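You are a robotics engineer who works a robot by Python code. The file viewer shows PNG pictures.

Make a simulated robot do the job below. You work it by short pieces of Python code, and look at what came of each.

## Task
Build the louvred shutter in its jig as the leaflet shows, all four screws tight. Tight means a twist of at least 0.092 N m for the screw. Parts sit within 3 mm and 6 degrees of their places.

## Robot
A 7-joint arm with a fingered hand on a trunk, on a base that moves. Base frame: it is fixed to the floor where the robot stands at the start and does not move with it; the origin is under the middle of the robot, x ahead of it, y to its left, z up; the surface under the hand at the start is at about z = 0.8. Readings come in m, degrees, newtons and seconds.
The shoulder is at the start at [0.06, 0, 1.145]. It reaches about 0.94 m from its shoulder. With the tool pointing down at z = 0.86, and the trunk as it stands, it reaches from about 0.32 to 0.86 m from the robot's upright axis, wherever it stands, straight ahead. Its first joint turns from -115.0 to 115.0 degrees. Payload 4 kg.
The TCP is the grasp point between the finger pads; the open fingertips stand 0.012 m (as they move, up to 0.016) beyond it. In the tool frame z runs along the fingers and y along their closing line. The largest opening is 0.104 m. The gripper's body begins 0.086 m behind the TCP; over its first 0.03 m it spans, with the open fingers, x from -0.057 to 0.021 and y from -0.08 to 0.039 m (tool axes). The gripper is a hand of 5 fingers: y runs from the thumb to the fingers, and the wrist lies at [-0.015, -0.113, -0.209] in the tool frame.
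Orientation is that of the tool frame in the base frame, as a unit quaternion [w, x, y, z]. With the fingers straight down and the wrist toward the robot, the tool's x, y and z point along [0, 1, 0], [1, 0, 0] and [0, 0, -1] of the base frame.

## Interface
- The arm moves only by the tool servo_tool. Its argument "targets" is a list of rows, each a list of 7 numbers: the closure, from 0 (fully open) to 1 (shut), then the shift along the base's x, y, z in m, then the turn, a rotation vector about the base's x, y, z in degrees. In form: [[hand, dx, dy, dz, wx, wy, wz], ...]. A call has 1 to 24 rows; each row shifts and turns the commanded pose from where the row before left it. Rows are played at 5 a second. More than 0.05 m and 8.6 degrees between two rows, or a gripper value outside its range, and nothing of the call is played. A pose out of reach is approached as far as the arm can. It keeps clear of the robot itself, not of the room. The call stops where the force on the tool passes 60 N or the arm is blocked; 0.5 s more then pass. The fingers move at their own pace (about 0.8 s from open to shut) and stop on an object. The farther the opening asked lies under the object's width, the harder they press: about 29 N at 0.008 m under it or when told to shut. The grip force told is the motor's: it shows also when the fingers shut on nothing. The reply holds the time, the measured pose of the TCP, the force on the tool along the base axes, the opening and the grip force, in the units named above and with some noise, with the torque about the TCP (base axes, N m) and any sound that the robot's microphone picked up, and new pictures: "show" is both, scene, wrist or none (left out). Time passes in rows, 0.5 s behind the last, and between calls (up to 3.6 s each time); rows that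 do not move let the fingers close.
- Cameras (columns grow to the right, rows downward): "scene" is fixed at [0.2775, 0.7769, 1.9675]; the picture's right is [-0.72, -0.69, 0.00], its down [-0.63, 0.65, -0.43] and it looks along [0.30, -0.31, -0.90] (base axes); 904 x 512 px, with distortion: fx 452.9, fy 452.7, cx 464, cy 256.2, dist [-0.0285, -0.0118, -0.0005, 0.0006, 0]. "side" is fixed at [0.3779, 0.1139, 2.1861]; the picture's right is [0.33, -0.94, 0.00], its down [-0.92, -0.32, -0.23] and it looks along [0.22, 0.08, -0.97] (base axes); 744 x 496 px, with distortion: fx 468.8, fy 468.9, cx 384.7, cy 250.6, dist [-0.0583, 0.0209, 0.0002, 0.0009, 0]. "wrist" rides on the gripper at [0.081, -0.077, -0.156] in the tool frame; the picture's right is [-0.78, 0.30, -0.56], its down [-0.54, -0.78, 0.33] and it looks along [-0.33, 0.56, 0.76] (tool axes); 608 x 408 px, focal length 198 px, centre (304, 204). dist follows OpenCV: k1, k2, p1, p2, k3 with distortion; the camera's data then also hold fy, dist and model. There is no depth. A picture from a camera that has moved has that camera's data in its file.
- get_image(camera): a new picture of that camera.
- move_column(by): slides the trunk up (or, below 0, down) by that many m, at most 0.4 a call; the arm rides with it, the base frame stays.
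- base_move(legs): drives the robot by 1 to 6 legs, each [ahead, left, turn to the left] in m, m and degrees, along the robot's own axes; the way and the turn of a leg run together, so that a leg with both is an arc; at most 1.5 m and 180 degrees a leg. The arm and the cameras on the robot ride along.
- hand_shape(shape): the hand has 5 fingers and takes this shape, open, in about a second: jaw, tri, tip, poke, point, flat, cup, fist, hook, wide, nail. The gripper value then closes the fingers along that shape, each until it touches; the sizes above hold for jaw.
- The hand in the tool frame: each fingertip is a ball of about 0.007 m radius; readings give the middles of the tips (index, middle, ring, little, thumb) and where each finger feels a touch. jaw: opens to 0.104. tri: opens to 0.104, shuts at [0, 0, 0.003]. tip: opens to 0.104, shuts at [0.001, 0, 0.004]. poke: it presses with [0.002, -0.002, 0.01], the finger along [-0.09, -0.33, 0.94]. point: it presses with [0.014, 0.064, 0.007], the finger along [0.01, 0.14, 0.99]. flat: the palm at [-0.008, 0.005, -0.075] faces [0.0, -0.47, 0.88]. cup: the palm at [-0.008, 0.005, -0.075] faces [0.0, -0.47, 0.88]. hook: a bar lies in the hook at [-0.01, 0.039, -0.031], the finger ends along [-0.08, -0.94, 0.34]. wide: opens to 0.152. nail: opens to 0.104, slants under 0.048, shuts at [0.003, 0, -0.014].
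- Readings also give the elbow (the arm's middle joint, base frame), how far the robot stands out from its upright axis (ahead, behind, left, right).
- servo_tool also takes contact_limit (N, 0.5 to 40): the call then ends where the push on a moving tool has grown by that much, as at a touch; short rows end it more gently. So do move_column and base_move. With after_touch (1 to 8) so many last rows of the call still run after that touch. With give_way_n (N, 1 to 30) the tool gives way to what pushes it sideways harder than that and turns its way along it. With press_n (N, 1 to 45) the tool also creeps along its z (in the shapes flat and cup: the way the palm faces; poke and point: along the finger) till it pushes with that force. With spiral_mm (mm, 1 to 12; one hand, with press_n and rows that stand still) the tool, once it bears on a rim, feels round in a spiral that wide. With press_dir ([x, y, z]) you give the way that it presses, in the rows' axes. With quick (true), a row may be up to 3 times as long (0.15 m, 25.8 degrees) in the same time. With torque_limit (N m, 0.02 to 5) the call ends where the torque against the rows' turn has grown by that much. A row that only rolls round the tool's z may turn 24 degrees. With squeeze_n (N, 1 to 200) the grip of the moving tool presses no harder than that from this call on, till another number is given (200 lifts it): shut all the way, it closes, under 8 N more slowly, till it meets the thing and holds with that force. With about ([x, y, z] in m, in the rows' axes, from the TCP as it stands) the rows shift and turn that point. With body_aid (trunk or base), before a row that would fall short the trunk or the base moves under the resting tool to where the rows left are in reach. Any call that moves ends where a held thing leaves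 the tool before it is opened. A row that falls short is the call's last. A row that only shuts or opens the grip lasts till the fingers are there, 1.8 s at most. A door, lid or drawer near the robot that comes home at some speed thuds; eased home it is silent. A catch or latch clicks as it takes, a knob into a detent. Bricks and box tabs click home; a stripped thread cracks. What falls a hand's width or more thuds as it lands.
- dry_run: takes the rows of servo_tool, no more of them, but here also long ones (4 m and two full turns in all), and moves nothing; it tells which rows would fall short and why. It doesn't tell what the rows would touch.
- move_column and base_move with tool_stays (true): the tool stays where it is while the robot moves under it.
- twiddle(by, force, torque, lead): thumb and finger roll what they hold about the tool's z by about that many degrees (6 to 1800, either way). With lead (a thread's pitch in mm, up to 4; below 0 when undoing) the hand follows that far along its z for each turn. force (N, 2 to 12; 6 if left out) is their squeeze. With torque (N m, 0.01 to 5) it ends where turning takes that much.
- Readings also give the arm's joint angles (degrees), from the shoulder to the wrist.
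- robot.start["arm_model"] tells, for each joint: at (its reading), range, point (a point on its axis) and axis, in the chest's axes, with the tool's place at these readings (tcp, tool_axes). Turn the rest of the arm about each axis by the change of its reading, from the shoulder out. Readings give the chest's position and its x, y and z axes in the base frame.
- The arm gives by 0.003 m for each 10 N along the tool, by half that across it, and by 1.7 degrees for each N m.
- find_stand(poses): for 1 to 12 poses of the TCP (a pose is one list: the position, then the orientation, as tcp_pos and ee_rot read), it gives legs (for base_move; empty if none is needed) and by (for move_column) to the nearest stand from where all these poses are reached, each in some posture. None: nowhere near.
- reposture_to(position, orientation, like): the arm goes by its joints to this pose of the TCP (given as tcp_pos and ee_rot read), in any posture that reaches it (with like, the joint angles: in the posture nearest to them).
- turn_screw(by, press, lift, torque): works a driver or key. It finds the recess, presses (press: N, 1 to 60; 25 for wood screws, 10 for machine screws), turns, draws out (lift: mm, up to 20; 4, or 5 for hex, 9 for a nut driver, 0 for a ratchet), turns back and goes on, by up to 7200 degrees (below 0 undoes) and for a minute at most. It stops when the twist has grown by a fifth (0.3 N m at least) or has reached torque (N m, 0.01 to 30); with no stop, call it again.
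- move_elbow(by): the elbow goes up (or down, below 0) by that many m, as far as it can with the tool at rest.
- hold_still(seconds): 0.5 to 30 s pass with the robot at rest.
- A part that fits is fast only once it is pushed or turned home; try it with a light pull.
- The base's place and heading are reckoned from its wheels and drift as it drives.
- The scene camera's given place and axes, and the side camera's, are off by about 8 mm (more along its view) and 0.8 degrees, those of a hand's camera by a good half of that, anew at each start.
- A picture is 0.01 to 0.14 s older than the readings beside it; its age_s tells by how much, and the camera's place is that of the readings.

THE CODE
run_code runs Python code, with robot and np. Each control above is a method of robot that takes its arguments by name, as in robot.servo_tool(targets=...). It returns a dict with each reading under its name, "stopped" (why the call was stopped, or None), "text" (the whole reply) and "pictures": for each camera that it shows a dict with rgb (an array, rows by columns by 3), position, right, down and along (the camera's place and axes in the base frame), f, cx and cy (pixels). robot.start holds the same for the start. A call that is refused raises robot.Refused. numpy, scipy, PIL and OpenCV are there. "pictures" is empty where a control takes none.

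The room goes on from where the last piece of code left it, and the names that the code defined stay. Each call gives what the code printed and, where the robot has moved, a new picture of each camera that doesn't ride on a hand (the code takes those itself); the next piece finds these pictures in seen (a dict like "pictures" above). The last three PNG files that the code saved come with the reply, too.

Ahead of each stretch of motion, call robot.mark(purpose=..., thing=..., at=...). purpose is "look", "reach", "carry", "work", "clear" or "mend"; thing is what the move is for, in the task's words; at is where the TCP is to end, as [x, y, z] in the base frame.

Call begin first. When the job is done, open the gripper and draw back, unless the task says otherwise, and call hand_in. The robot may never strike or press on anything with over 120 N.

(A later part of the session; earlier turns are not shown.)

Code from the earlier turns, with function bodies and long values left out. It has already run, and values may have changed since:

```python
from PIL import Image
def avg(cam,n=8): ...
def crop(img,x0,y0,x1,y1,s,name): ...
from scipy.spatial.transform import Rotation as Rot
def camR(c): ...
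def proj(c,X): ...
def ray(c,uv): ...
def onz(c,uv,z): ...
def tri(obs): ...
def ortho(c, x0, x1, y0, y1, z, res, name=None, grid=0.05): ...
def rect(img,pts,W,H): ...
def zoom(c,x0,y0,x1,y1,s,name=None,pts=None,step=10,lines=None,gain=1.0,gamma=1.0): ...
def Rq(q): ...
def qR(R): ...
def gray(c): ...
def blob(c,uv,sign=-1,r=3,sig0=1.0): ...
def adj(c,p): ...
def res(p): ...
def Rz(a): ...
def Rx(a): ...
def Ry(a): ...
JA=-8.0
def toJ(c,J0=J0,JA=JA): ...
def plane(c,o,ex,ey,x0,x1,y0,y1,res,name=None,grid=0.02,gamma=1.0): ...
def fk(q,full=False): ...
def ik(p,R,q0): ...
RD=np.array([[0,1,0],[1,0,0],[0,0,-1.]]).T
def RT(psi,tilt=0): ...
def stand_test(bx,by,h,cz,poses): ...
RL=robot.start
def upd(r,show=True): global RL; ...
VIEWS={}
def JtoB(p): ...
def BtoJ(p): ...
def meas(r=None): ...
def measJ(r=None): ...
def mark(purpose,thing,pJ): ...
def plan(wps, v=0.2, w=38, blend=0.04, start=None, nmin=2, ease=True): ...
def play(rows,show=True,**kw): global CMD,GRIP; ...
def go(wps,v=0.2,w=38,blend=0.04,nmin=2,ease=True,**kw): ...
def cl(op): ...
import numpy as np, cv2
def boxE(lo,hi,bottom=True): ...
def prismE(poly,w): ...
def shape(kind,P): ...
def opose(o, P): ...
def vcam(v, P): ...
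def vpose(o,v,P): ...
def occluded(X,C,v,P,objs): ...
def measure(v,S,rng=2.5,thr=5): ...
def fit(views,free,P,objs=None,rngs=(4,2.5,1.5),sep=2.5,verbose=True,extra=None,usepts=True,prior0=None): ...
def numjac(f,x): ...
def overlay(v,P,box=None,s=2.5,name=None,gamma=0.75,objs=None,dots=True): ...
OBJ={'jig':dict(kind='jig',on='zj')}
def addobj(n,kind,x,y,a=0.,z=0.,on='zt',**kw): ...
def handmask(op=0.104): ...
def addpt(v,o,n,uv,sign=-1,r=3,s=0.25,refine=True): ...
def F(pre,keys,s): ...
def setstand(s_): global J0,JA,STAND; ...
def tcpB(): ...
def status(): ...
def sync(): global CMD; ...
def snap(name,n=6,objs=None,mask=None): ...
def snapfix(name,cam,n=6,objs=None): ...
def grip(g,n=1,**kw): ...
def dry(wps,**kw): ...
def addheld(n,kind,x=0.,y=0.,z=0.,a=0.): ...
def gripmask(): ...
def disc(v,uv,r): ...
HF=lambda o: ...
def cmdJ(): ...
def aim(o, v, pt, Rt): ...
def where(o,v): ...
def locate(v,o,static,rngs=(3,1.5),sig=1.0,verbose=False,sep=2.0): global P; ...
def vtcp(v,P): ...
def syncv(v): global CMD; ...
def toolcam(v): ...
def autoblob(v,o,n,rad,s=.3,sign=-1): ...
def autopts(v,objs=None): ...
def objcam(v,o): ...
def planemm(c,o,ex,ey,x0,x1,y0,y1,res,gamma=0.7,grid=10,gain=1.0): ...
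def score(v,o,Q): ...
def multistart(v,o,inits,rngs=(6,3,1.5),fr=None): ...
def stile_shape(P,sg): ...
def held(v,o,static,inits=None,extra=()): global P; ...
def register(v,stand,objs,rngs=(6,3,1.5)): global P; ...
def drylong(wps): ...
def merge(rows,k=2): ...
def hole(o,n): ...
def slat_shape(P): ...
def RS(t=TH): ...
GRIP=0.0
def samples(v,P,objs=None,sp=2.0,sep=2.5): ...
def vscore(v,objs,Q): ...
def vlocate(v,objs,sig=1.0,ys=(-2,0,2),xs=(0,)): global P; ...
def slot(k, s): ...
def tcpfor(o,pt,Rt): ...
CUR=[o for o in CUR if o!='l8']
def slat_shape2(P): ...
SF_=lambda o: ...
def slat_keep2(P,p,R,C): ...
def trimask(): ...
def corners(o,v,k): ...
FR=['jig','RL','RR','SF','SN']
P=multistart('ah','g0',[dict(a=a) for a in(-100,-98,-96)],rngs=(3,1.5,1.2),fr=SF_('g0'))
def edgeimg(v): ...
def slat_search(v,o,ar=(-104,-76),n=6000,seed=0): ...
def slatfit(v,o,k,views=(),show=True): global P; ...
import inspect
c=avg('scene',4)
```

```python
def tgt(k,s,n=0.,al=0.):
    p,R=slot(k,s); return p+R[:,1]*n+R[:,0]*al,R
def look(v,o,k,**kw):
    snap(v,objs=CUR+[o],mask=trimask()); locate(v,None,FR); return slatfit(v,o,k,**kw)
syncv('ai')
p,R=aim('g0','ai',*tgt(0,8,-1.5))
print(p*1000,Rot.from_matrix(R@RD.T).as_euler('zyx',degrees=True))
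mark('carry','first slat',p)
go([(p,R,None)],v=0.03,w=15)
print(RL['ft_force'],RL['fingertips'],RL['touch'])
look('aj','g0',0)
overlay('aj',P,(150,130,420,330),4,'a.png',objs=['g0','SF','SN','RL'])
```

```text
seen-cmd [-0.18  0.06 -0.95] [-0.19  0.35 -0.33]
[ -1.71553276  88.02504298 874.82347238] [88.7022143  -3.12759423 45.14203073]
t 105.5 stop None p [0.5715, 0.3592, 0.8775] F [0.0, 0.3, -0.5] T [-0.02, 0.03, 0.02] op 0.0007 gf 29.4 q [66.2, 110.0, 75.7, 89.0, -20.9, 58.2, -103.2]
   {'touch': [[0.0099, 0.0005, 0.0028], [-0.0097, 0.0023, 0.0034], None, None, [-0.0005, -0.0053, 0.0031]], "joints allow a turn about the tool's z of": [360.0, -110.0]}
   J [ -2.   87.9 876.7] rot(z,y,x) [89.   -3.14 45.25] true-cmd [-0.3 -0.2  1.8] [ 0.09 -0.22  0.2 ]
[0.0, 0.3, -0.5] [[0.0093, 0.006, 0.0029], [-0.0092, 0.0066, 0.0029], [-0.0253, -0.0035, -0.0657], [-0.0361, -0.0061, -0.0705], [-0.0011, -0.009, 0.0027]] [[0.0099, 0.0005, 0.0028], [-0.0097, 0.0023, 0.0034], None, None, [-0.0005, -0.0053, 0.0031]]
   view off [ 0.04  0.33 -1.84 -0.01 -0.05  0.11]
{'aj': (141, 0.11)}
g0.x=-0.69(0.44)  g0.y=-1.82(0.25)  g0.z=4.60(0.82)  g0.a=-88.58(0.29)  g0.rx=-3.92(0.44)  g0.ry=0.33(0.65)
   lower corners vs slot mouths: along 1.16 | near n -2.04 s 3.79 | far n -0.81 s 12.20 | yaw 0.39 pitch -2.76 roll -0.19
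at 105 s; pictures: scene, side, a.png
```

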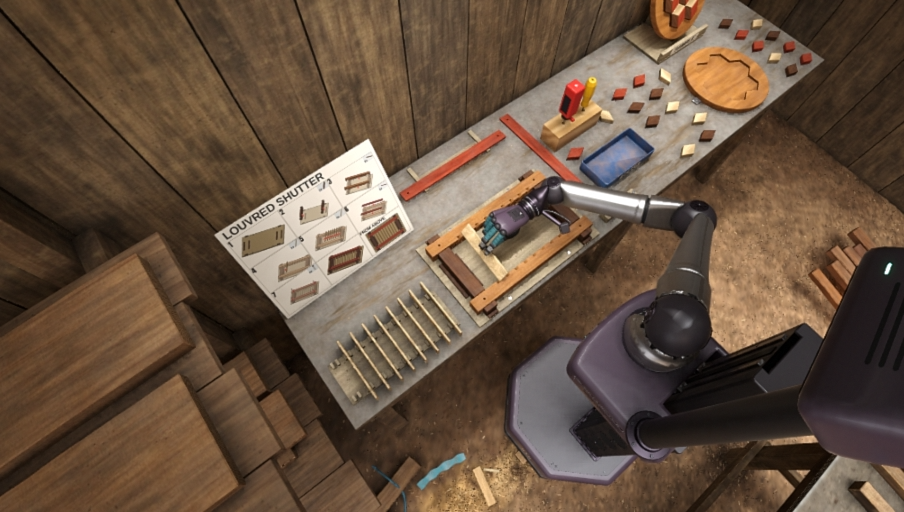

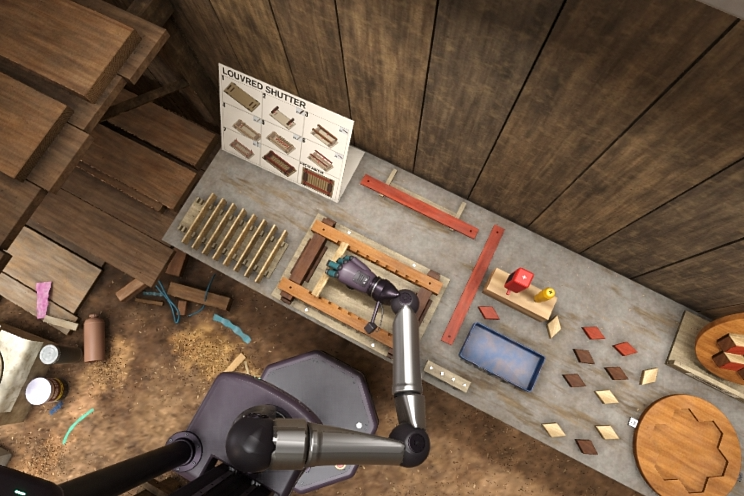

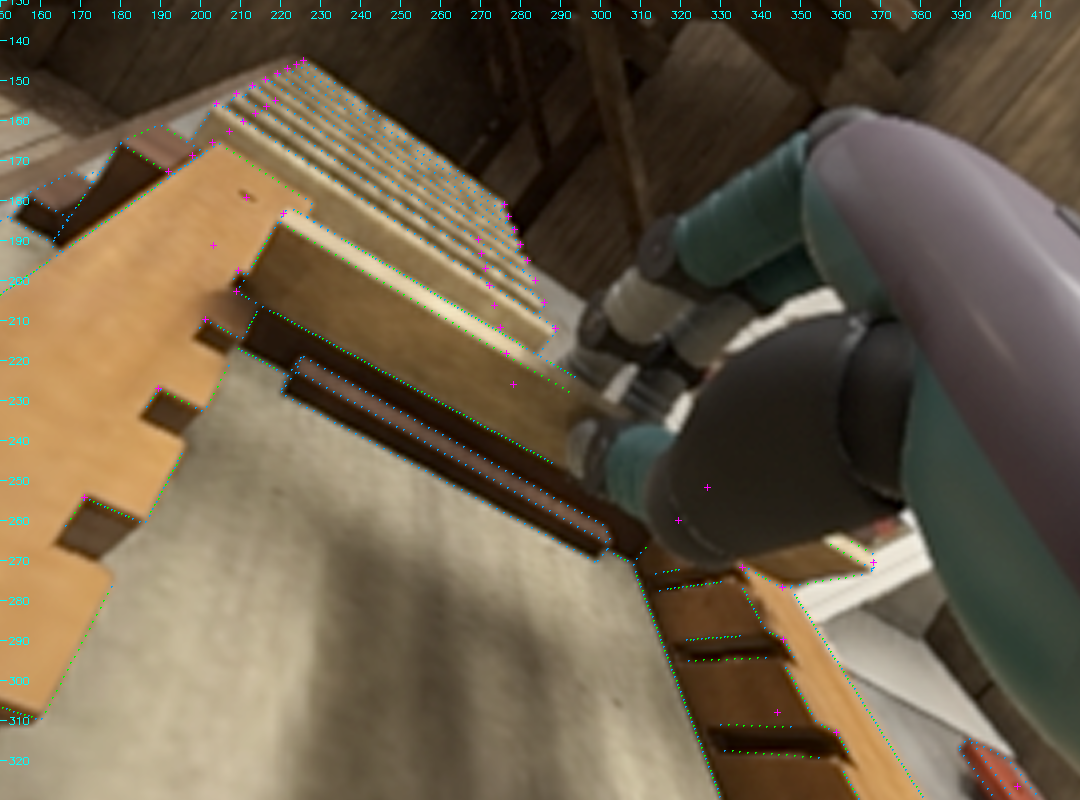

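```python
syncv('aj')
P['g0.ry']=0.5
w1=aim('g0','aj',*tgt(0,3,-0.5)); w2=aim('g0','aj',*tgt(0,-20,0))
mark('carry','first slat',w2[0])
r=go([(*w1,None),(*w2,None)],v=0.02,w=8,blend=0.002,contact_limit=5)
print(r['text'][:300])
look('ak','g0',0)
overlay('ak',P,(150,130,420,330),4,'a.png',objs=['g0','SF','SN','RL'])
```

```text
seen-cmd [-0.5   0.33  0.06] [ 0.08 -0.27  0.3 ]
t 107.0 stop stopped in row 5: the force on the tool changed by as much as was asked; the commanded pose now lies on the row's line, as far along as the tool got p [0.5731, 0.3648, 0.8704] F [-0.1, 0.4, 0.0] T [0.02, -0.05, 0.03] op 0.0015 gf 28.6 q [64.1, 110.3, 75.4, 86.9, -20.1, 59.7, -102.5]
   {'touch': [[0.008, 0.0011, 0.0039], [-0.0091, 0.0009, 0.0034], None, None, [-0.0006, -0.0049, 0.0029]], "joints allow a turn about the tool's z of": [140.0, -110.0], 'stopped in row 5': "the force on the tool changed by as much as was asked; the commanded pose now lies on the row's line, as far along as the tool got"}
   J [ -1.2  94.6 869.4] rot(z,y,x) [88.61 -0.82 45.57] true-cmd [-1.1  0.7 -1. ] [-0.22  0.07  0.03]
time: 107.0
tcp_pos: [0.5731, 0.3648, 0.8704]
ee_rot: [0.027, 0.072, 0.918, 0.388]
ft_force: [-0.1, 0.4, 0.0]
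torque: [0.02, -0.05, 0.03]
opening: 0.0015
grasp_force: 28.6
shape: tri
fingertips: [[0.0079, 0.0062, 0.0028], [-0.009, 0.0051, 0.0031], [-0.0253, -0.0035, -0.0657], [-0.0361, -0.0061, -0.0
   view off [ 0.08 -0.06 -0.2   0.09 -0.02  0.08]
{'ak': (112, 0.1)}
g0.x=-1.02(0.44)  g0.y=-1.46(0.29)  g0.z=4.63(0.82)  g0.a=-89.77(0.30)  g0.rx=-1.24(0.44)  g0.ry=-0.77(0.63)
   lower corners vs slot mouths: along 1.07 | near n 3.14 s -2.54 | far n -0.37 s 1.78 | yaw -1.08 pitch -1.47 roll 2.89
at 107 s; pictures: scene, side, a.png
```

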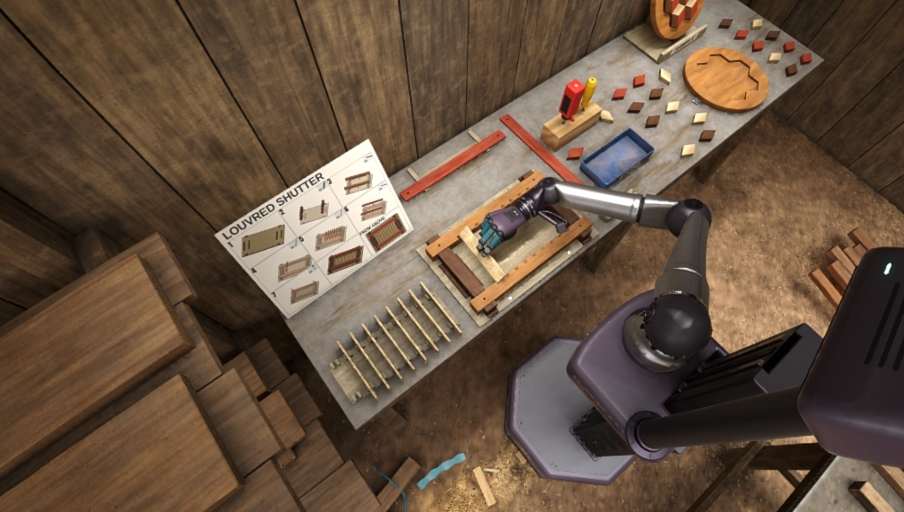

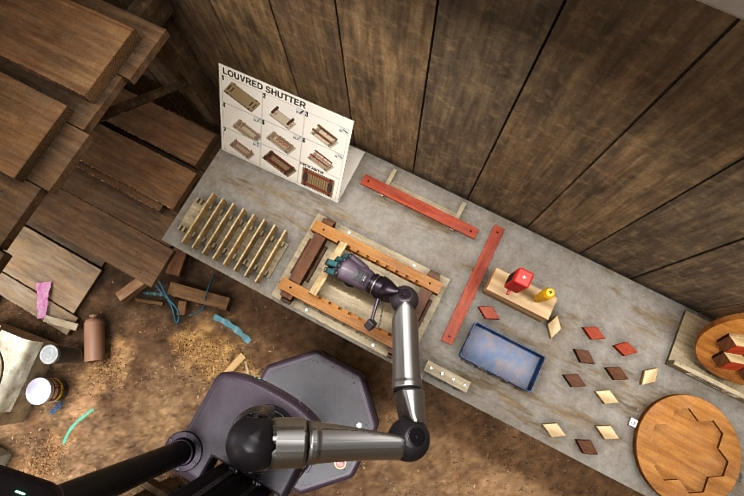

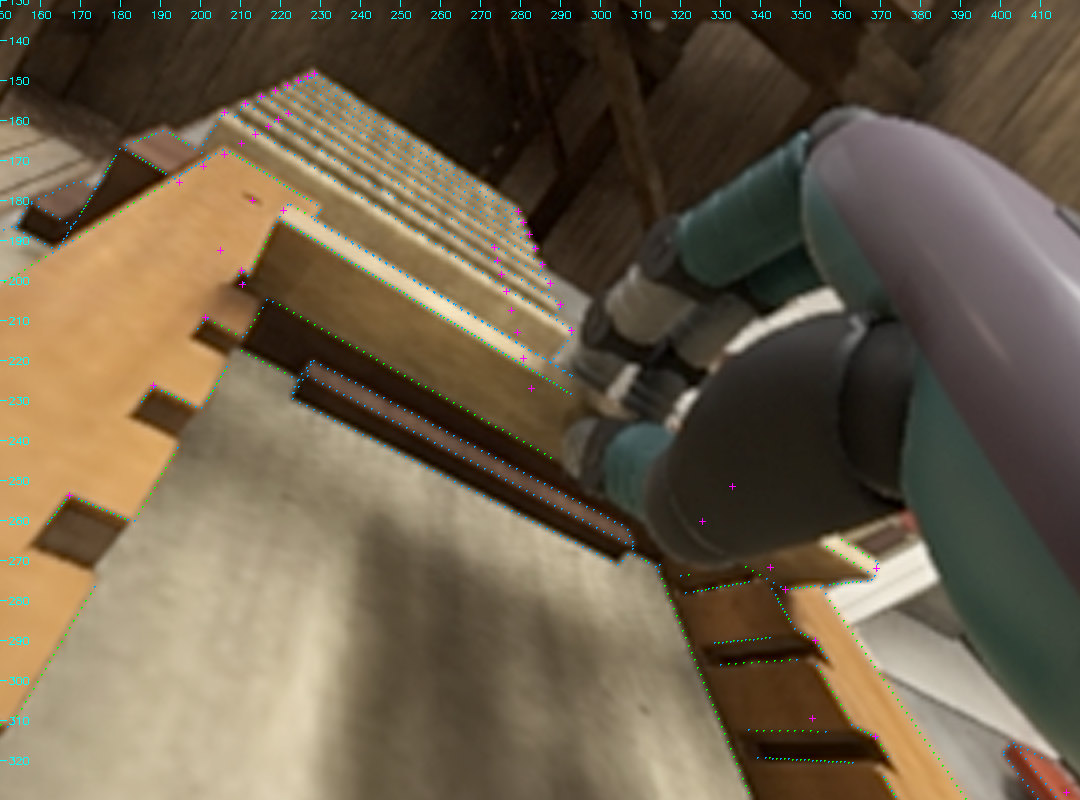

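```python
snap('al',n=12,objs=CUR+['g0'],mask=trimask()); locate('al',None,FR,rngs=(4,3,1.5),verbose=True)
slatfit('al','g0',0)
a=zoom(VIEWS['al'],180,170,250,240,9,gamma=0.6); b=zoom(VIEWS['al'],310,245,380,315,9,gamma=0.6)
Image.fromarray(np.hstack([a,b])).save('a.png')
overlay('al',P,(60,130,420,408),3,'b.png',objs=['g0','SF','SN','RL'])
print({k:round(v,2) for k,v in P.items() if k[0]=='q' or k in('lL','lW','lT','sW','sH')})
```

```text
{'al': (769, 0.31)}
val.x=0.08(0.08)  val.y=-0.06(0.11)  val.z=-0.20(0.12)  val.rx=0.09(0.04)  val.ry=-0.02(0.03)  val.rz=0.07(0.03)
   view off [ 0.08 -0.06 -0.2   0.09 -0.02  0.07]
{'al': (113, 0.1)}
g0.x=-1.02(0.44)  g0.y=-1.46(0.29)  g0.z=4.62(0.82)  g0.a=-89.77(0.30)  g0.rx=-1.23(0.44)  g0.ry=-0.77(0.63)
   lower corners vs slot mouths: along 1.07 | near n 3.14 s -2.55 | far n -0.37 s 1.78 | yaw -1.08 pitch -1.47 roll 2.90
{'sW': 35.21, 'sH': 34.6, 'lL': 175.05, 'lT': 5.94, 'lW': 36.02, 'qP': 32.01, 'qA': 41.52, 'qY': 1.84, 'qW': 8.62, 'qD': 8.03, 'qL': 9.25, 'qC': 2.0}
at 107 s; pictures: a.png, b.png
```

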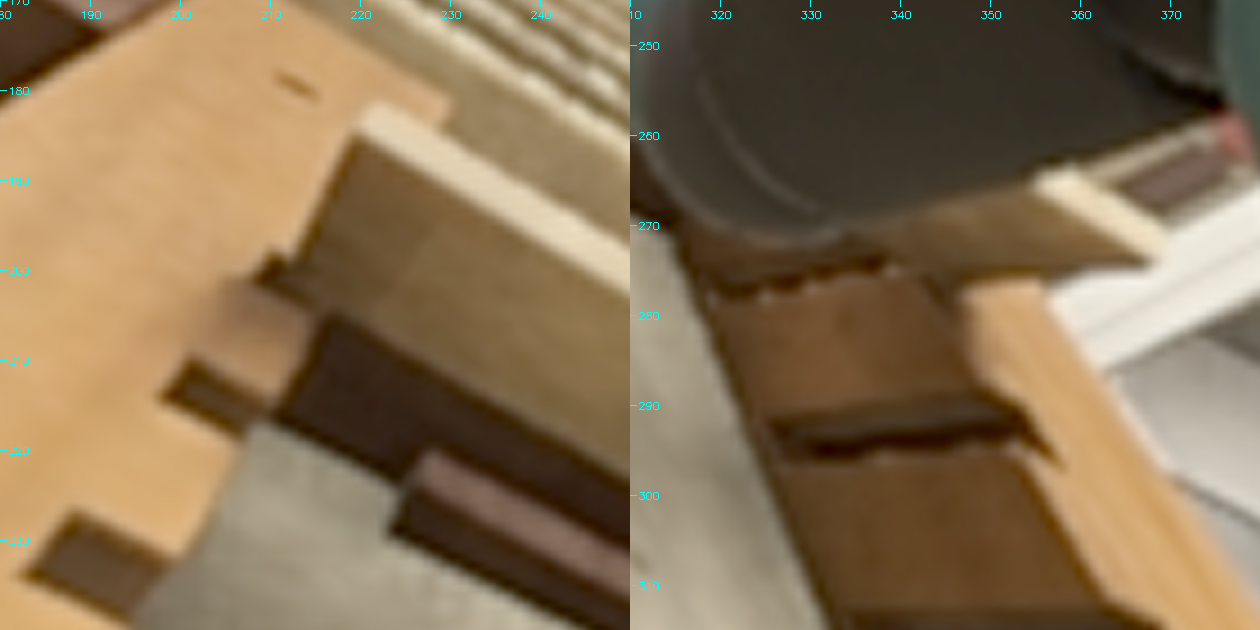

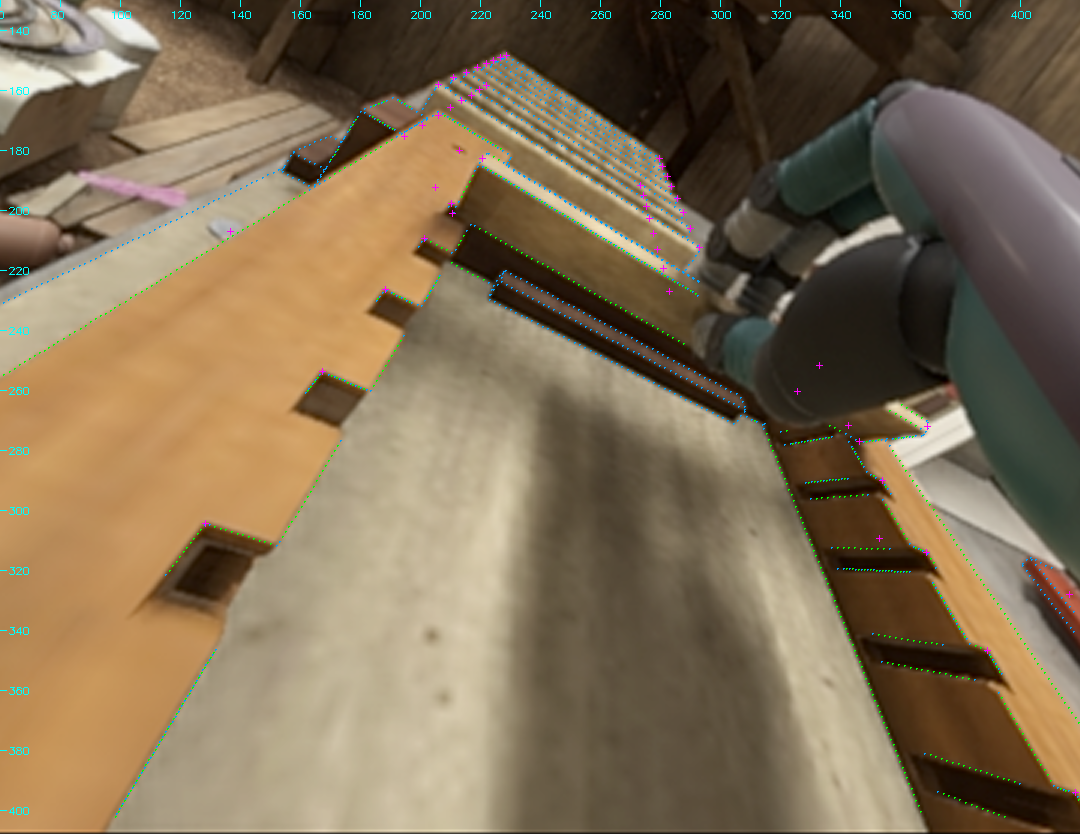

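```python
v='al'
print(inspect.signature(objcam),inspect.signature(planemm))
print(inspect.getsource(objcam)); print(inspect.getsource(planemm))
a=zoom(VIEWS['al'],95,290,165,350,10,gamma=0.6); b=zoom(VIEWS['al'],340,335,410,395,10,gamma=0.55)
Image.fromarray(np.hstack([a,b])).save('a.png')
```

```text
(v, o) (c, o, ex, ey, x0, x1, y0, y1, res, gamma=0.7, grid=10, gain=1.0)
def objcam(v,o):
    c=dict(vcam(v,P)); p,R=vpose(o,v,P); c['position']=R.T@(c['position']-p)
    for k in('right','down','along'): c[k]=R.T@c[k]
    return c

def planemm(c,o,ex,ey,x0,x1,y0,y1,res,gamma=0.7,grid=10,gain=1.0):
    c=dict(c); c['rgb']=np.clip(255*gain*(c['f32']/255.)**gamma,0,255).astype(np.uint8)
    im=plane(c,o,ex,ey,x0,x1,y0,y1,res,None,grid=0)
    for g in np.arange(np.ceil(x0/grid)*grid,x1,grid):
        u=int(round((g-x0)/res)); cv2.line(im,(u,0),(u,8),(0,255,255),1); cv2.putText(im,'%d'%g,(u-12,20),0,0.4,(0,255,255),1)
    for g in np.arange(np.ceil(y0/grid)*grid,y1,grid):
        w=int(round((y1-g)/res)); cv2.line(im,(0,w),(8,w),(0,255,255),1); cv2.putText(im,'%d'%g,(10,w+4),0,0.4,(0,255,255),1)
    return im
at 107 s; pictures: a.png
```

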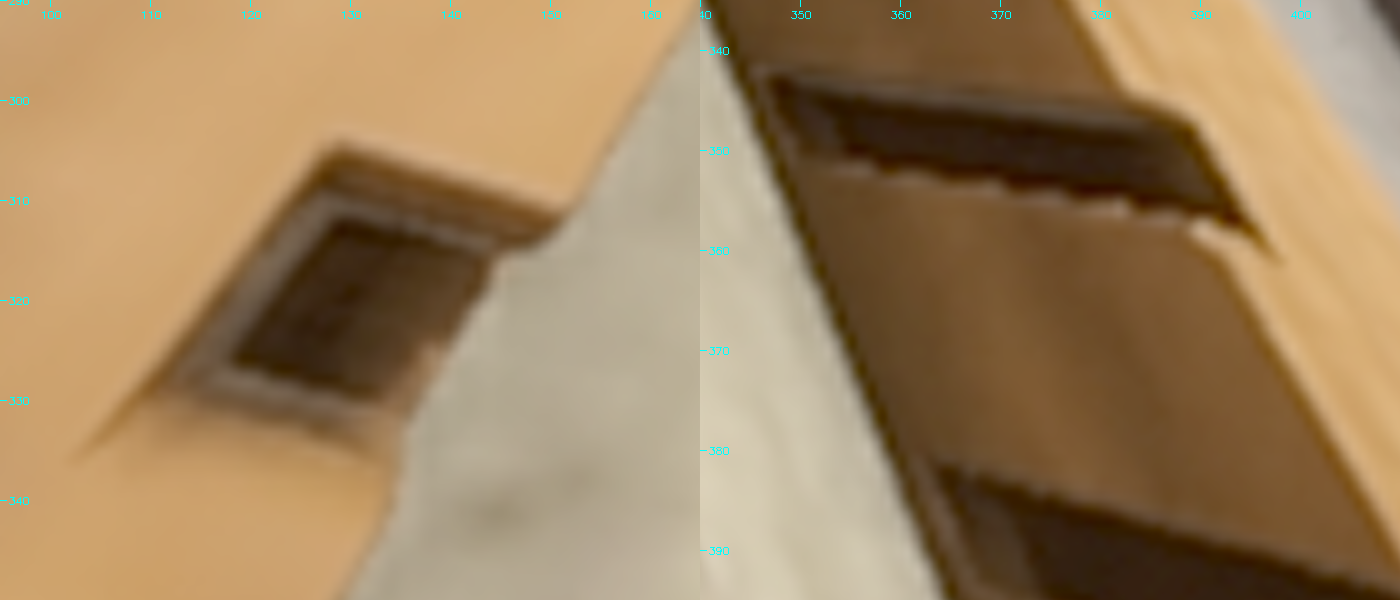

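```python
def tgt2(k,al,nn,sn,nf,sf,roll=0.):
    p0,R0=slot(k,0); b0=p0-R0[:,2]*P['lW']
    x=np.array([P['lL'],nf-nn,sf-sn]); x/=np.linalg.norm(x); z=np.array([0,0,1.]); z=z-x*(x@z); z/=np.linalg.norm(z)
    R=R0@np.stack([x,np.cross(z,x),z],1)@Rx(roll)
    return b0+R0@[al,(nn+nf)/2,(sn+sf)/2]+R[:,2]*P['lW'],R
syncv('al')
P['g0.rx']=-2.3; P['g0.a']=-89.3; P['g0.ry']=0.
W=[tgt2(0,1.2,-1.5,2.5,-1.5,9),tgt2(0,1.0,-1.2,-5,-1.2,4),tgt2(0,-2.2,-0.8,-6,-1.2,3),tgt2(0,-2.0,-0.3,-10,-0.5,-8),tgt2(0,-0.5,0,-20,0,-20)]
W=[(*aim('g0','al',*w),None) for w in W]
mark('mend','first slat',W[-1][0])
rows=plan(W,v=0.012,w=8,blend=0.001,ease=False); print(len(rows))
r=play(rows,contact_limit=8)
look('am','g0',0)
overlay('am',P,(150,130,420,330),4,'a.png',objs=['g0','SF','SN','RL'])
```

```text
seen-cmd [-1.18  0.84 -0.92] [-0.12  0.05  0.11]
15
t 110.5 stop None p [0.5747, 0.3776, 0.8574] F [-1.1, -0.4, 0.8] T [-0.02, -0.03, 0.12] op 0.0021 gf 29.3 q [62.1, 110.1, 74.3, 86.7, -21.2, 58.0, -102.6]
   {'touch': [[0.0018, 0.0013, 0.0027], [-0.0088, 0.0014, 0.0016], None, None, [-0.0014, -0.0049, 0.0022]], "joints allow a turn about the tool's z of": [360.0, -110.0]}
   J [ -1.9 105.1 856.3] rot(z,y,x) [89.3  -0.23 43.57] true-cmd [ 0.1 -2.9  1.3] [-0.25 -0.16 -0.09]
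   view off [-0.55  1.97 -0.59  0.02  0.09  0.06]
{'am': (93, 0.34)}
g0.x=-1.20(0.48)  g0.y=-1.89(0.40)  g0.z=4.57(0.86)  g0.a=-88.72(0.48)  g0.rx=-7.59(4.14)  g0.ry=1.18(1.03)
   lower corners vs slot mouths: along -1.38 | near n -4.84 s -17.22 | far n -2.85 s -20.52 | yaw 0.75 pitch 1.01 roll -5.54
at 111 s; pictures: scene, side, a.png
```

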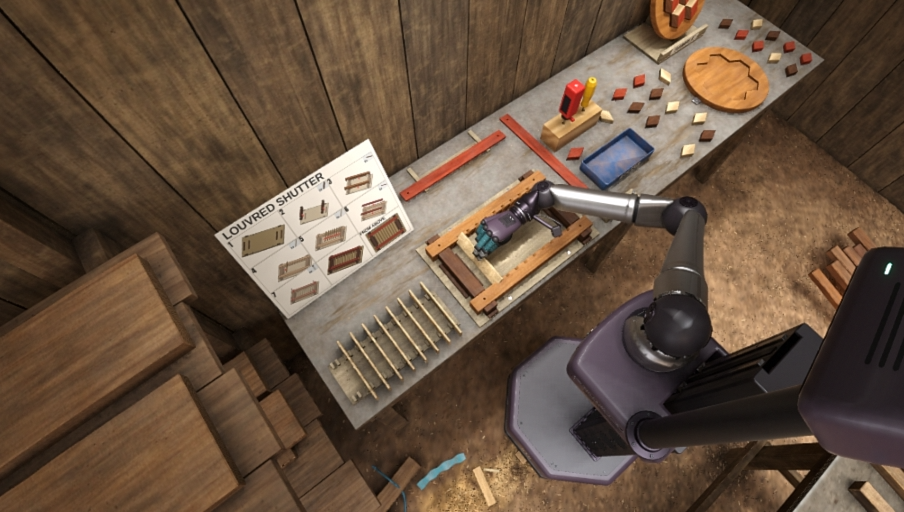

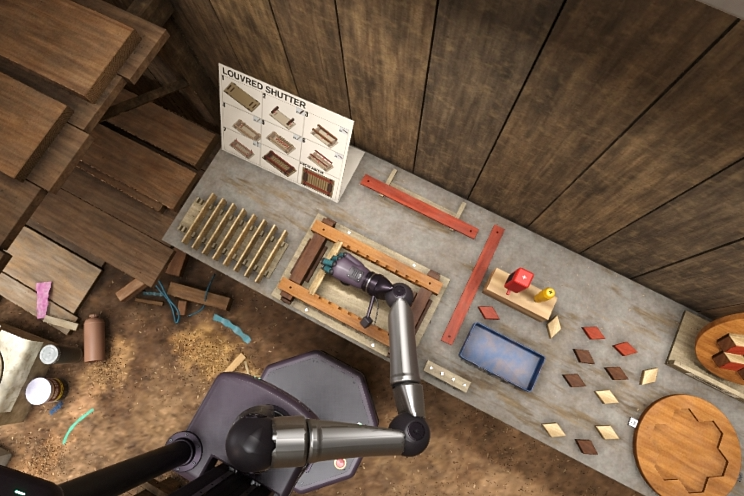

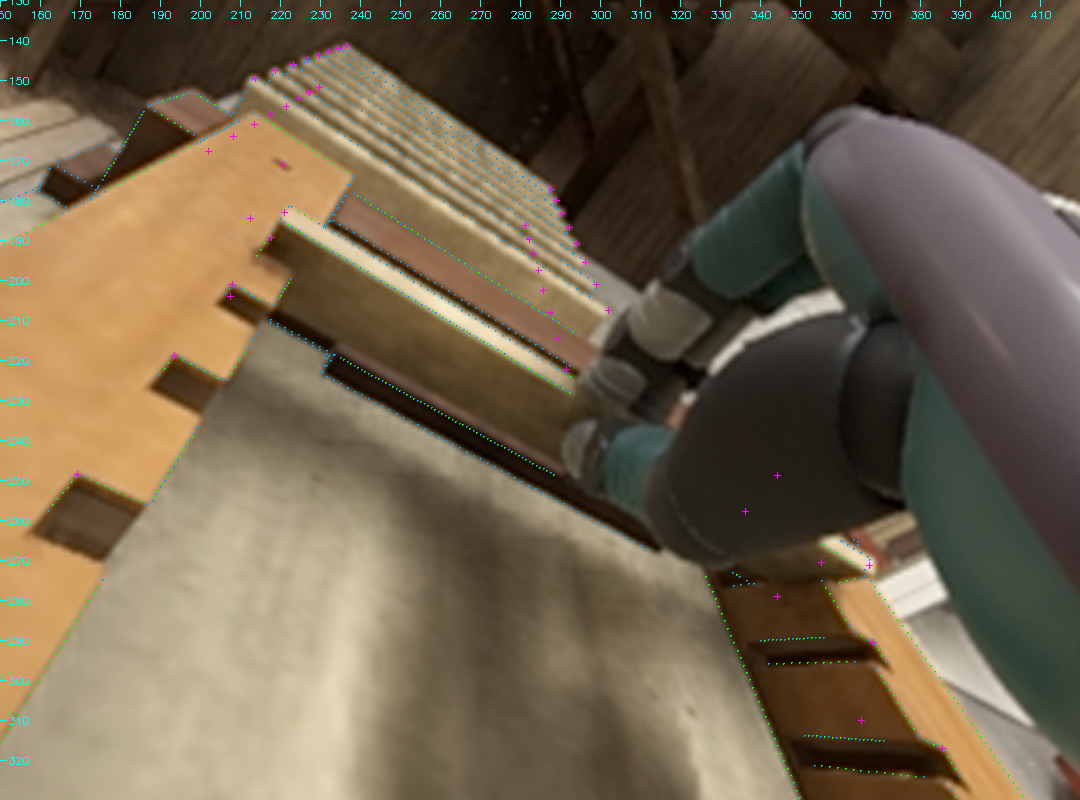

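```python
p0,R0=slot(0,0); DS=-R0[:,2]   # insertion direction in J
pc,Rc=cmdJ()
mark('carry','first slat',pc+DS*0.024)
r=go([(pc+DS*0.028,Rc,None)],v=0.025,ease=False,contact_limit=5)
print(r['fingertips'])
snap('an',objs=CUR+['g0'],mask=trimask()); locate('an',None,FR)
pt,Rt=vtcp('an',P); b0=p0-R0[:,2]*P['lW']; print('tcp in slot frame',R0.T@(pt-b0))
overlay('an',P,(150,130,420,330),4,'a.png',objs=['g0','SF','SN','RL'])
```

```text
t 112.4 stop stopped in row 6: the force on the tool changed by as much as was asked; the commanded pose now lies on the row's line, as far along as the tool got p [0.5776, 0.3923, 0.841] F [1.3, 0.1, 1.7] T [-0.07, 0.0, 0.07] op 0.0015 gf 29.1 q [60.1, 110.4, 72.1, 85.8, -19.3, 56.0, -105.2]
   {'touch': [[0.0046, 0.0016, 0.0029], [-0.0104, 0.0019, 0.0019], None, None, [-0.0009, -0.0052, 0.0022]], "joints allow a turn about the tool's z of": [360.0, -10.0], 'stopped in row 6': "the force on the tool changed by as much as was asked; the commanded pose now lies on the row's line, as far along as the tool got"}
   J [  0.4 121.  841.9] rot(z,y,x) [89.13 -0.23 43.53] true-cmd [-0.5 -0.7  0.9] [-0.22 -0.04 -0.05]
[[0.0044, 0.0044, 0.0029], [-0.0098, 0.005, 0.003], [-0.0253, -0.0035, -0.0657], [-0.0361, -0.0061, -0.0705], [-0.0006, -0.0092, 0.0013]]
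   view off [-1.59  0.35 -1.68 -0.13  0.01  0.01]
tcp in slot frame [-1.18039878  1.10949209 -8.74554746]
at 112 s; pictures: scene, side, a.png
```

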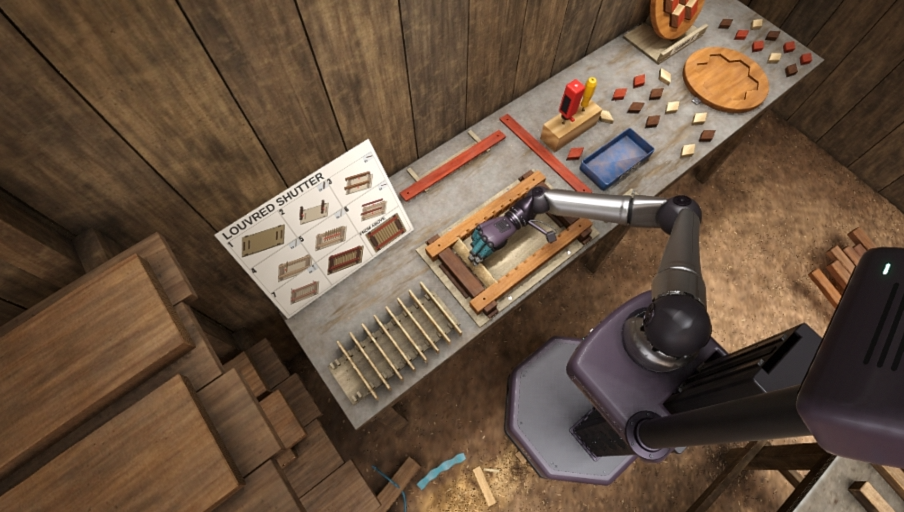

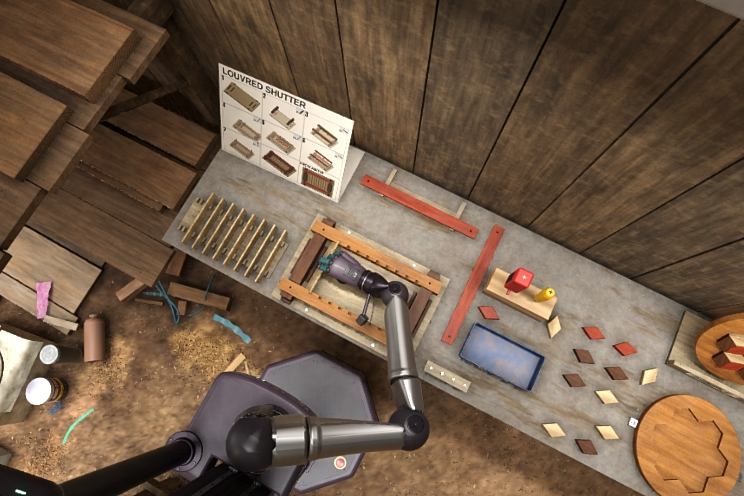

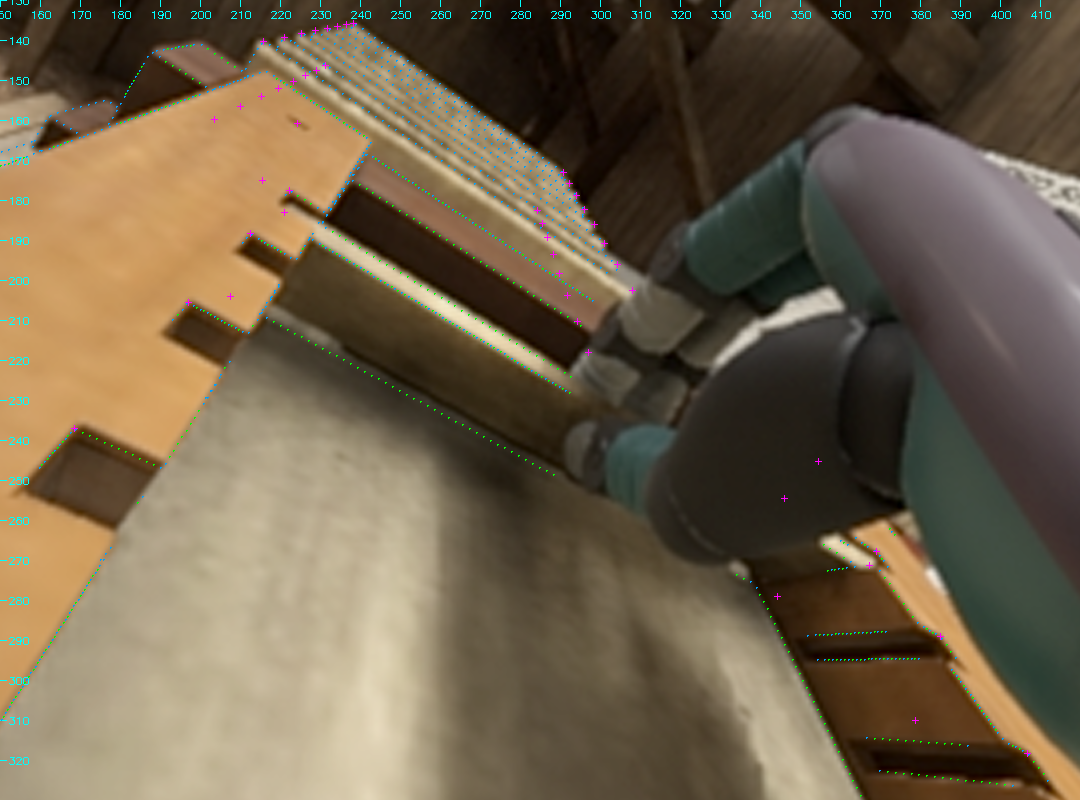

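```python
def rackcheck(i,show=True):
    global P
    o='l%d'%i
    a=snapfix('_s','scene',n=3); b=snapfix('_d','side',n=3)
    Q=fit(['_s','_d'],{o+'.x':3,o+'.y':3,o+'.a':2},P,objs=[o],rngs=(2,1.2),sep=1.5,verbose=False)
    print('   rack',o,np.round([P[o+'.'+k] for k in 'x y a'.split()],2),'->',np.round([Q[o+'.'+k] for k in 'x y a'.split()],2))
    if show:
        im=[]
        for v in('_s','_d'):
            c=vcam(v,P); u=proj(c,np.array([[-42.9,P[o+'.y'],830.]]))[0] if np.abs(c['position']).max()>10 else None
            box=(int(u[0]-60),int(u[1]-60),int(u[0]+60),int(u[1]+60))
            overlay(v,P,box,5,'_t.png',objs=[o],dots=False); im.append(np.array(Image.open('_t.png')))
        os.remove('_t.png'); Image.fromarray(np.hstack(im)).save('rack.png')
import os
rackcheck(7)
def pickway(i,op=0.02):
    o='l%d'%i; pc,Rc=cmdJ(); x=(P[o+'.x']+1.0)/1000; y=(P[o+'.y']+0.5)/1000
    up=pc-DS*0.035
    return [(up,Rc,None),(np.array([up[0],up[1]+0.02,0.895]),RT(90,38),cl(op)),(np.array([x,y,0.895]),RT(90),None),(np.array([x,y,0.836]),RT(90),None)]
syncv('an')
dry(pickway(7),v=0.22,blend=0.03)
print({k:v for k,v in P.items() if k.startswith('l7.') or k.startswith('g0.')}, OBJ['g0'], OBJ['l7'])
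```

```text
rack l7 [-42.9  536.99   0.  ] -> [-42.65 537.48   0.01]
   seen-cmd [-2.1  -0.52 -1.2 ] [-0.35 -0.03 -0.04]
15 every row is in reach
fingertips at the last pose, as now bent (base frame): [[0.584, 0.815, 0.834], [0.598, 0.813, 0.834], [0.613, 0.802, 0.903], [0.624, 0.798, 0.907], [0.588, 0.8, 0.835]]
{'l7.x': -42.9, 'l7.y': 536.99, 'l7.a': 0.0, 'l7.z': 41.6, 'l7.rx': 0.0, 'g0.x': -1.1976856121989827, 'g0.y': -1.8930016501230624, 'g0.z': 4.568430802479924, 'g0.a': -88.72001815991631, 'g0.rx': -7.594429449128108, 'g0.ry': 1.1827558106345308, 'g0.z0': 4.7} {'kind': 'slatC', 'on': None, 'held': True} {'kind': 'slatC', 'on': 'zt'}
at 112 s; pictures: scene, side, rack.png
```

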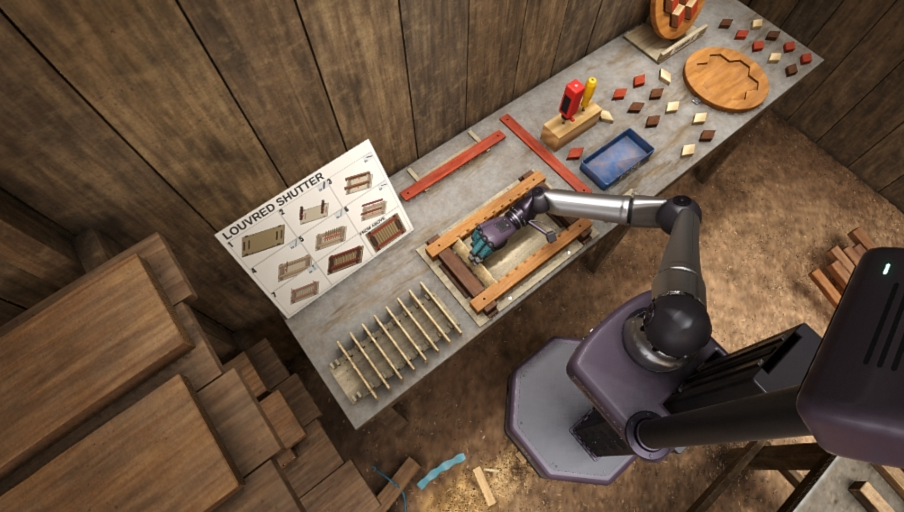

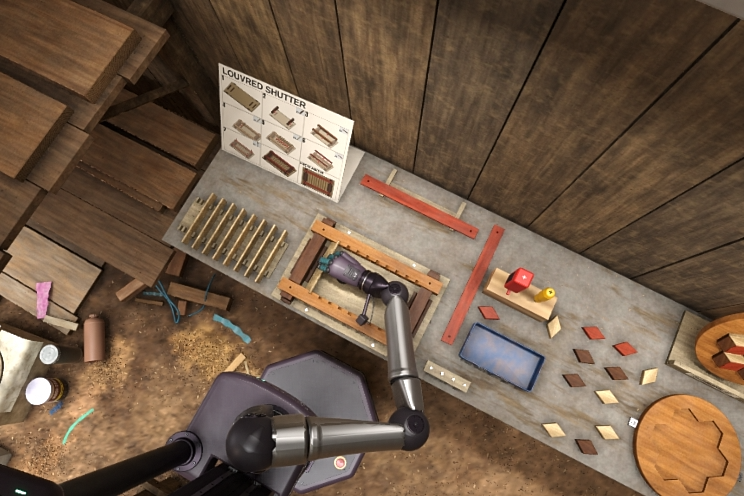

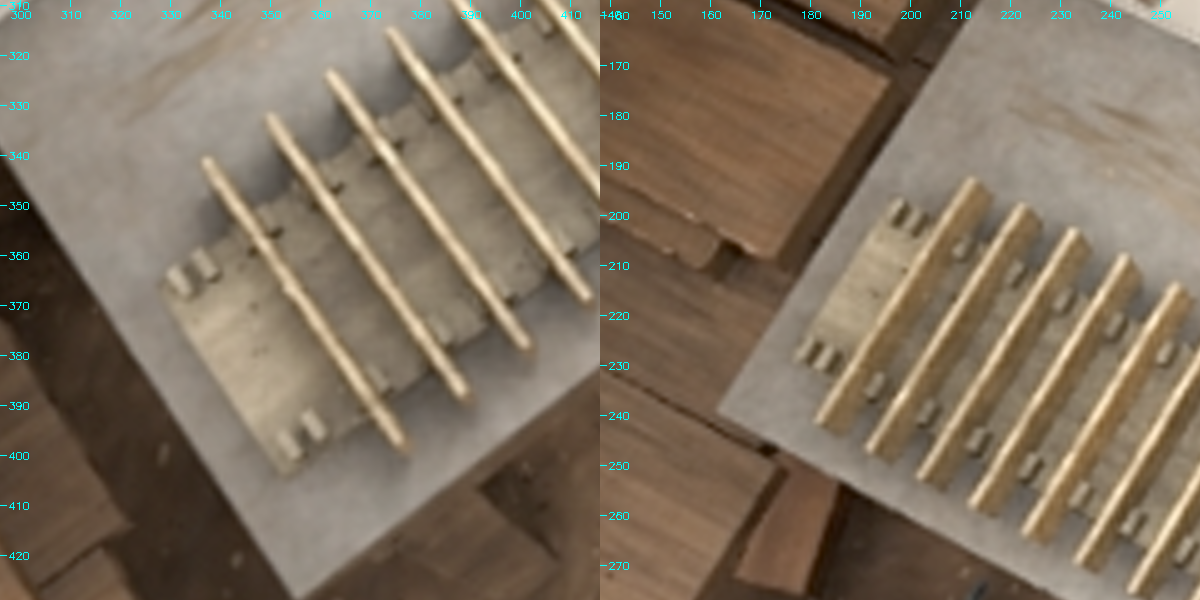

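```python
def pickway(i,op=0.02):
    o='l%d'%i; pc,Rc=cmdJ(); x=(P[o+'.x'])/1000; y=(P[o+'.y']+0.5)/1000
    up=pc-DS*0.035
    return [(up,Rc,None),(np.array([up[0],up[1]+0.03,0.895]),RT(90,38),cl(op)),(np.array([x,y,0.895]),RT(90),None),(np.array([x,y,0.836]),RT(90),None)]
def planpick(i):
    W=pickway(i); a=plan(W[:3]+[(W[3][0]+[0,0,0.022],W[3][1],None)],v=0.22,blend=0.03,ease=True)
    return a+[[a[-1][0],0,0,dz,0,0,0] for dz in(-0.011,-0.008,-0.003)]
def release_and_reach(i,name,prev):
    mark('clear',prev,cmdJ()[0]-DS*0.035)
    grip(cl(0.018),show=False)
    mark('reach',name,pickway(i)[-1][0])
    rows=planpick(i); 
    return play(rows)
r=release_and_reach(7,'second slat','first slat')
snap('ao',objs=CUR,mask=trimask()); vlocate('ao',['l%d'%j for j in range(8)])
print(vtcp('ao',P)[0])
overlay('ao',P,(100,100,500,408),2.5,'a.png',objs=['l7','l6'])
```

```text
t 118.4 stop None p [0.5858, 0.8106, 0.8363] F [0.3, 1.0, -0.4] T [-0.01, -0.02, 0.01] op 0.0201 gf 0.1 q [-25.1, 74.6, 40.7, 65.1, -17.4, 23.6, -45.0]
   {"joints allow a turn about the tool's z of": [140.0, -50.0]}
   J [-44.7 536.7 836.6] rot(z,y,x) [89.9   0.31  0.55] true-cmd [-1.8 -0.8  0.6] [ 0.55  0.31 -0.09]
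   view off [-0.09  2.42  0.44  0.04 -0.02  0.11] 289
[-44.91579982 539.39524133 837.13300411]
at 118 s; pictures: scene, side, a.png
```

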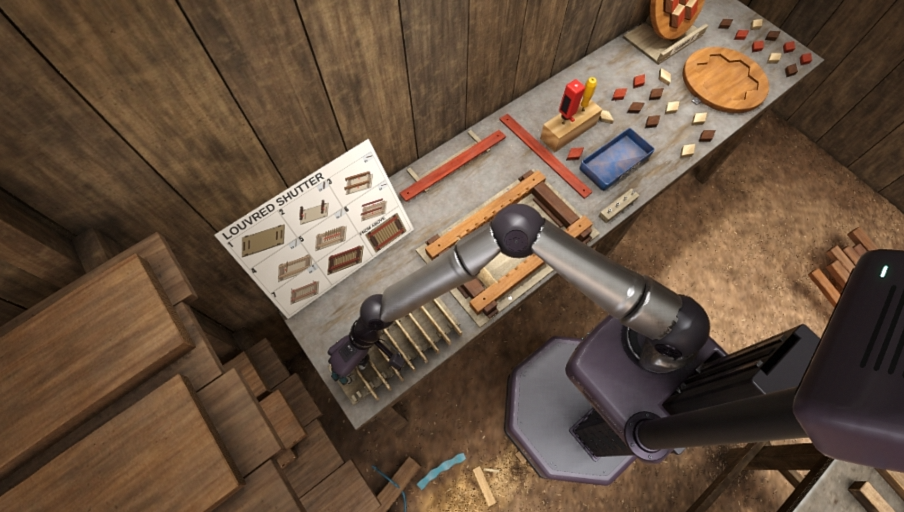

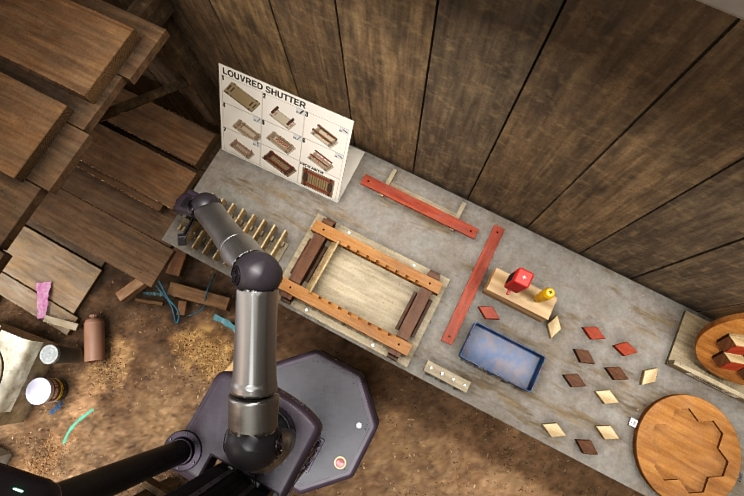

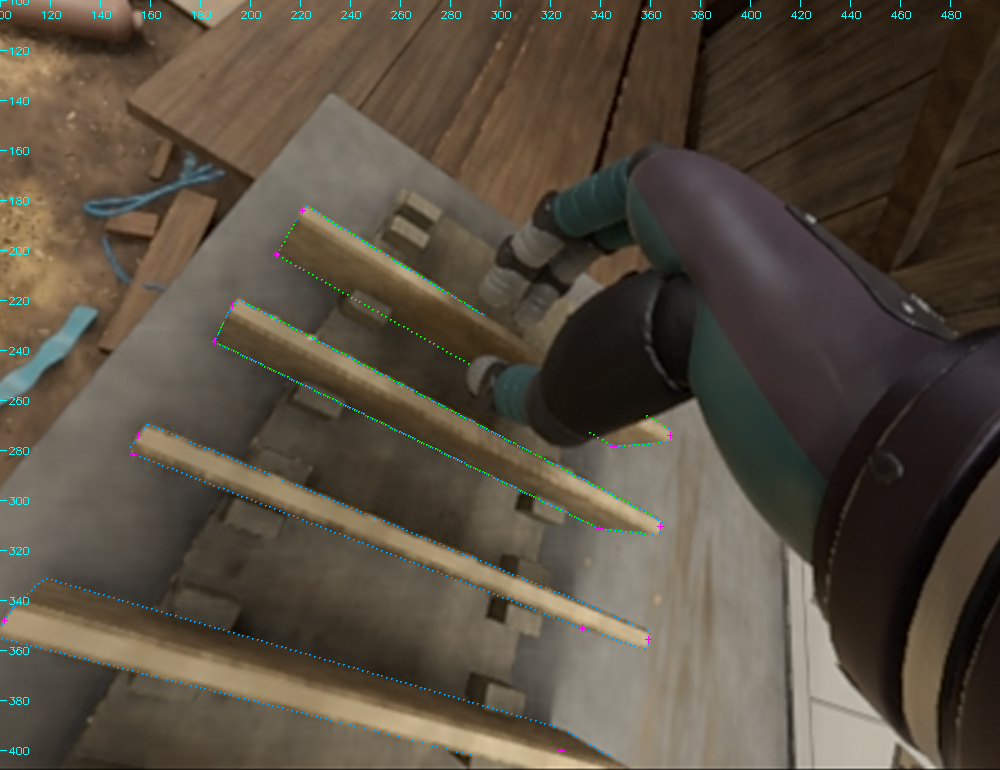

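```python
def dB(d): return list(map(float,Rz(JA)@np.array(d)))
def takeslat(i,k,name,v,sq=10):
    o='l%d'%i; g='g%d'%k
    pt,_=vtcp(v,P); dy=float(np.clip((P[o+'.y']+0.8-pt[1])/1000,-0.003,0.003))
    mark('reach',name,cmdJ()[0])
    r=play([[1.0]+dB([0,dy,0])+[0,0,0],[1.0,0,0,0,0,0,0]],squeeze_n=sq)
    print(r['fingertips'])
    addheld(g,'slatC',x=-1.,y=-(P[o+'.x']-pt[0]),z=P['zt']+P[o+'.z']-pt[2],a=-90.); P[g+'.z0']=P[g+'.z']; P[g+'.rx']=-2.
    print('   in hand',np.round([P[g+'.'+a] for a in 'xyz'],2))
    CUR.remove(o)
    return g
def carryway(g,k,s=18):
    pc,Rc=cmdJ(); p,R=tcpfor(g,*tgt2(k,1.0,-1.5,s-4,-1.5,s+4))
    return [(np.array([pc[0],pc[1],0.905]),Rc,None),(np.array([p[0],p[1]+0.01,0.905]),R,None),(p,R,None)]
g=takeslat(7,1,'second slat','ao')
W=carryway(g,1); print(W[-1][0])
dry(W,v=0.2,blend=0.03)
```

```text
t 119.4 stop None p [0.5868, 0.8084, 0.8378] F [-0.2, 1.5, 1.7] T [-0.02, -0.05, 0.05] op 0.0001 gf 0.1 q [-24.8, 74.4, 40.7, 65.5, -17.4, 23.6, -45.2]
   {'touch': [[0.0089, 0.0021, 0.0037], [-0.0085, 0.0021, 0.0056], None, None, [0.0001, -0.0044, 0.005]], "joints allow a turn about the tool's z of": [140.0, -50.0]}
   J [-42.7 535.1 838.2] rot(z,y,x) [89.98  0.16  0.56] true-cmd [ 0.2 -0.8  2.2] [ 0.56  0.16 -0.02]
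[[0.0095, 0.0088, 0.004], [-0.0081, 0.0072, 0.0052], [-0.0254, -0.0067, -0.0558], [-0.0373, -0.0083, -0.0617], [-0.0003, -0.0104, 0.0042]]
   in hand [-1.   -2.02  3.82]
[-0.0025326  0.0491383  0.8828941]
16 every row is in reach
fingertips at the last pose, as now bent (base frame): [[0.559, 0.331, 0.887], [0.575, 0.329, 0.886], [0.583, 0.274, 0.92], [0.594, 0.267, 0.924], [0.566, 0.316, 0.874]]
at 119 s; pictures: scene, side
```

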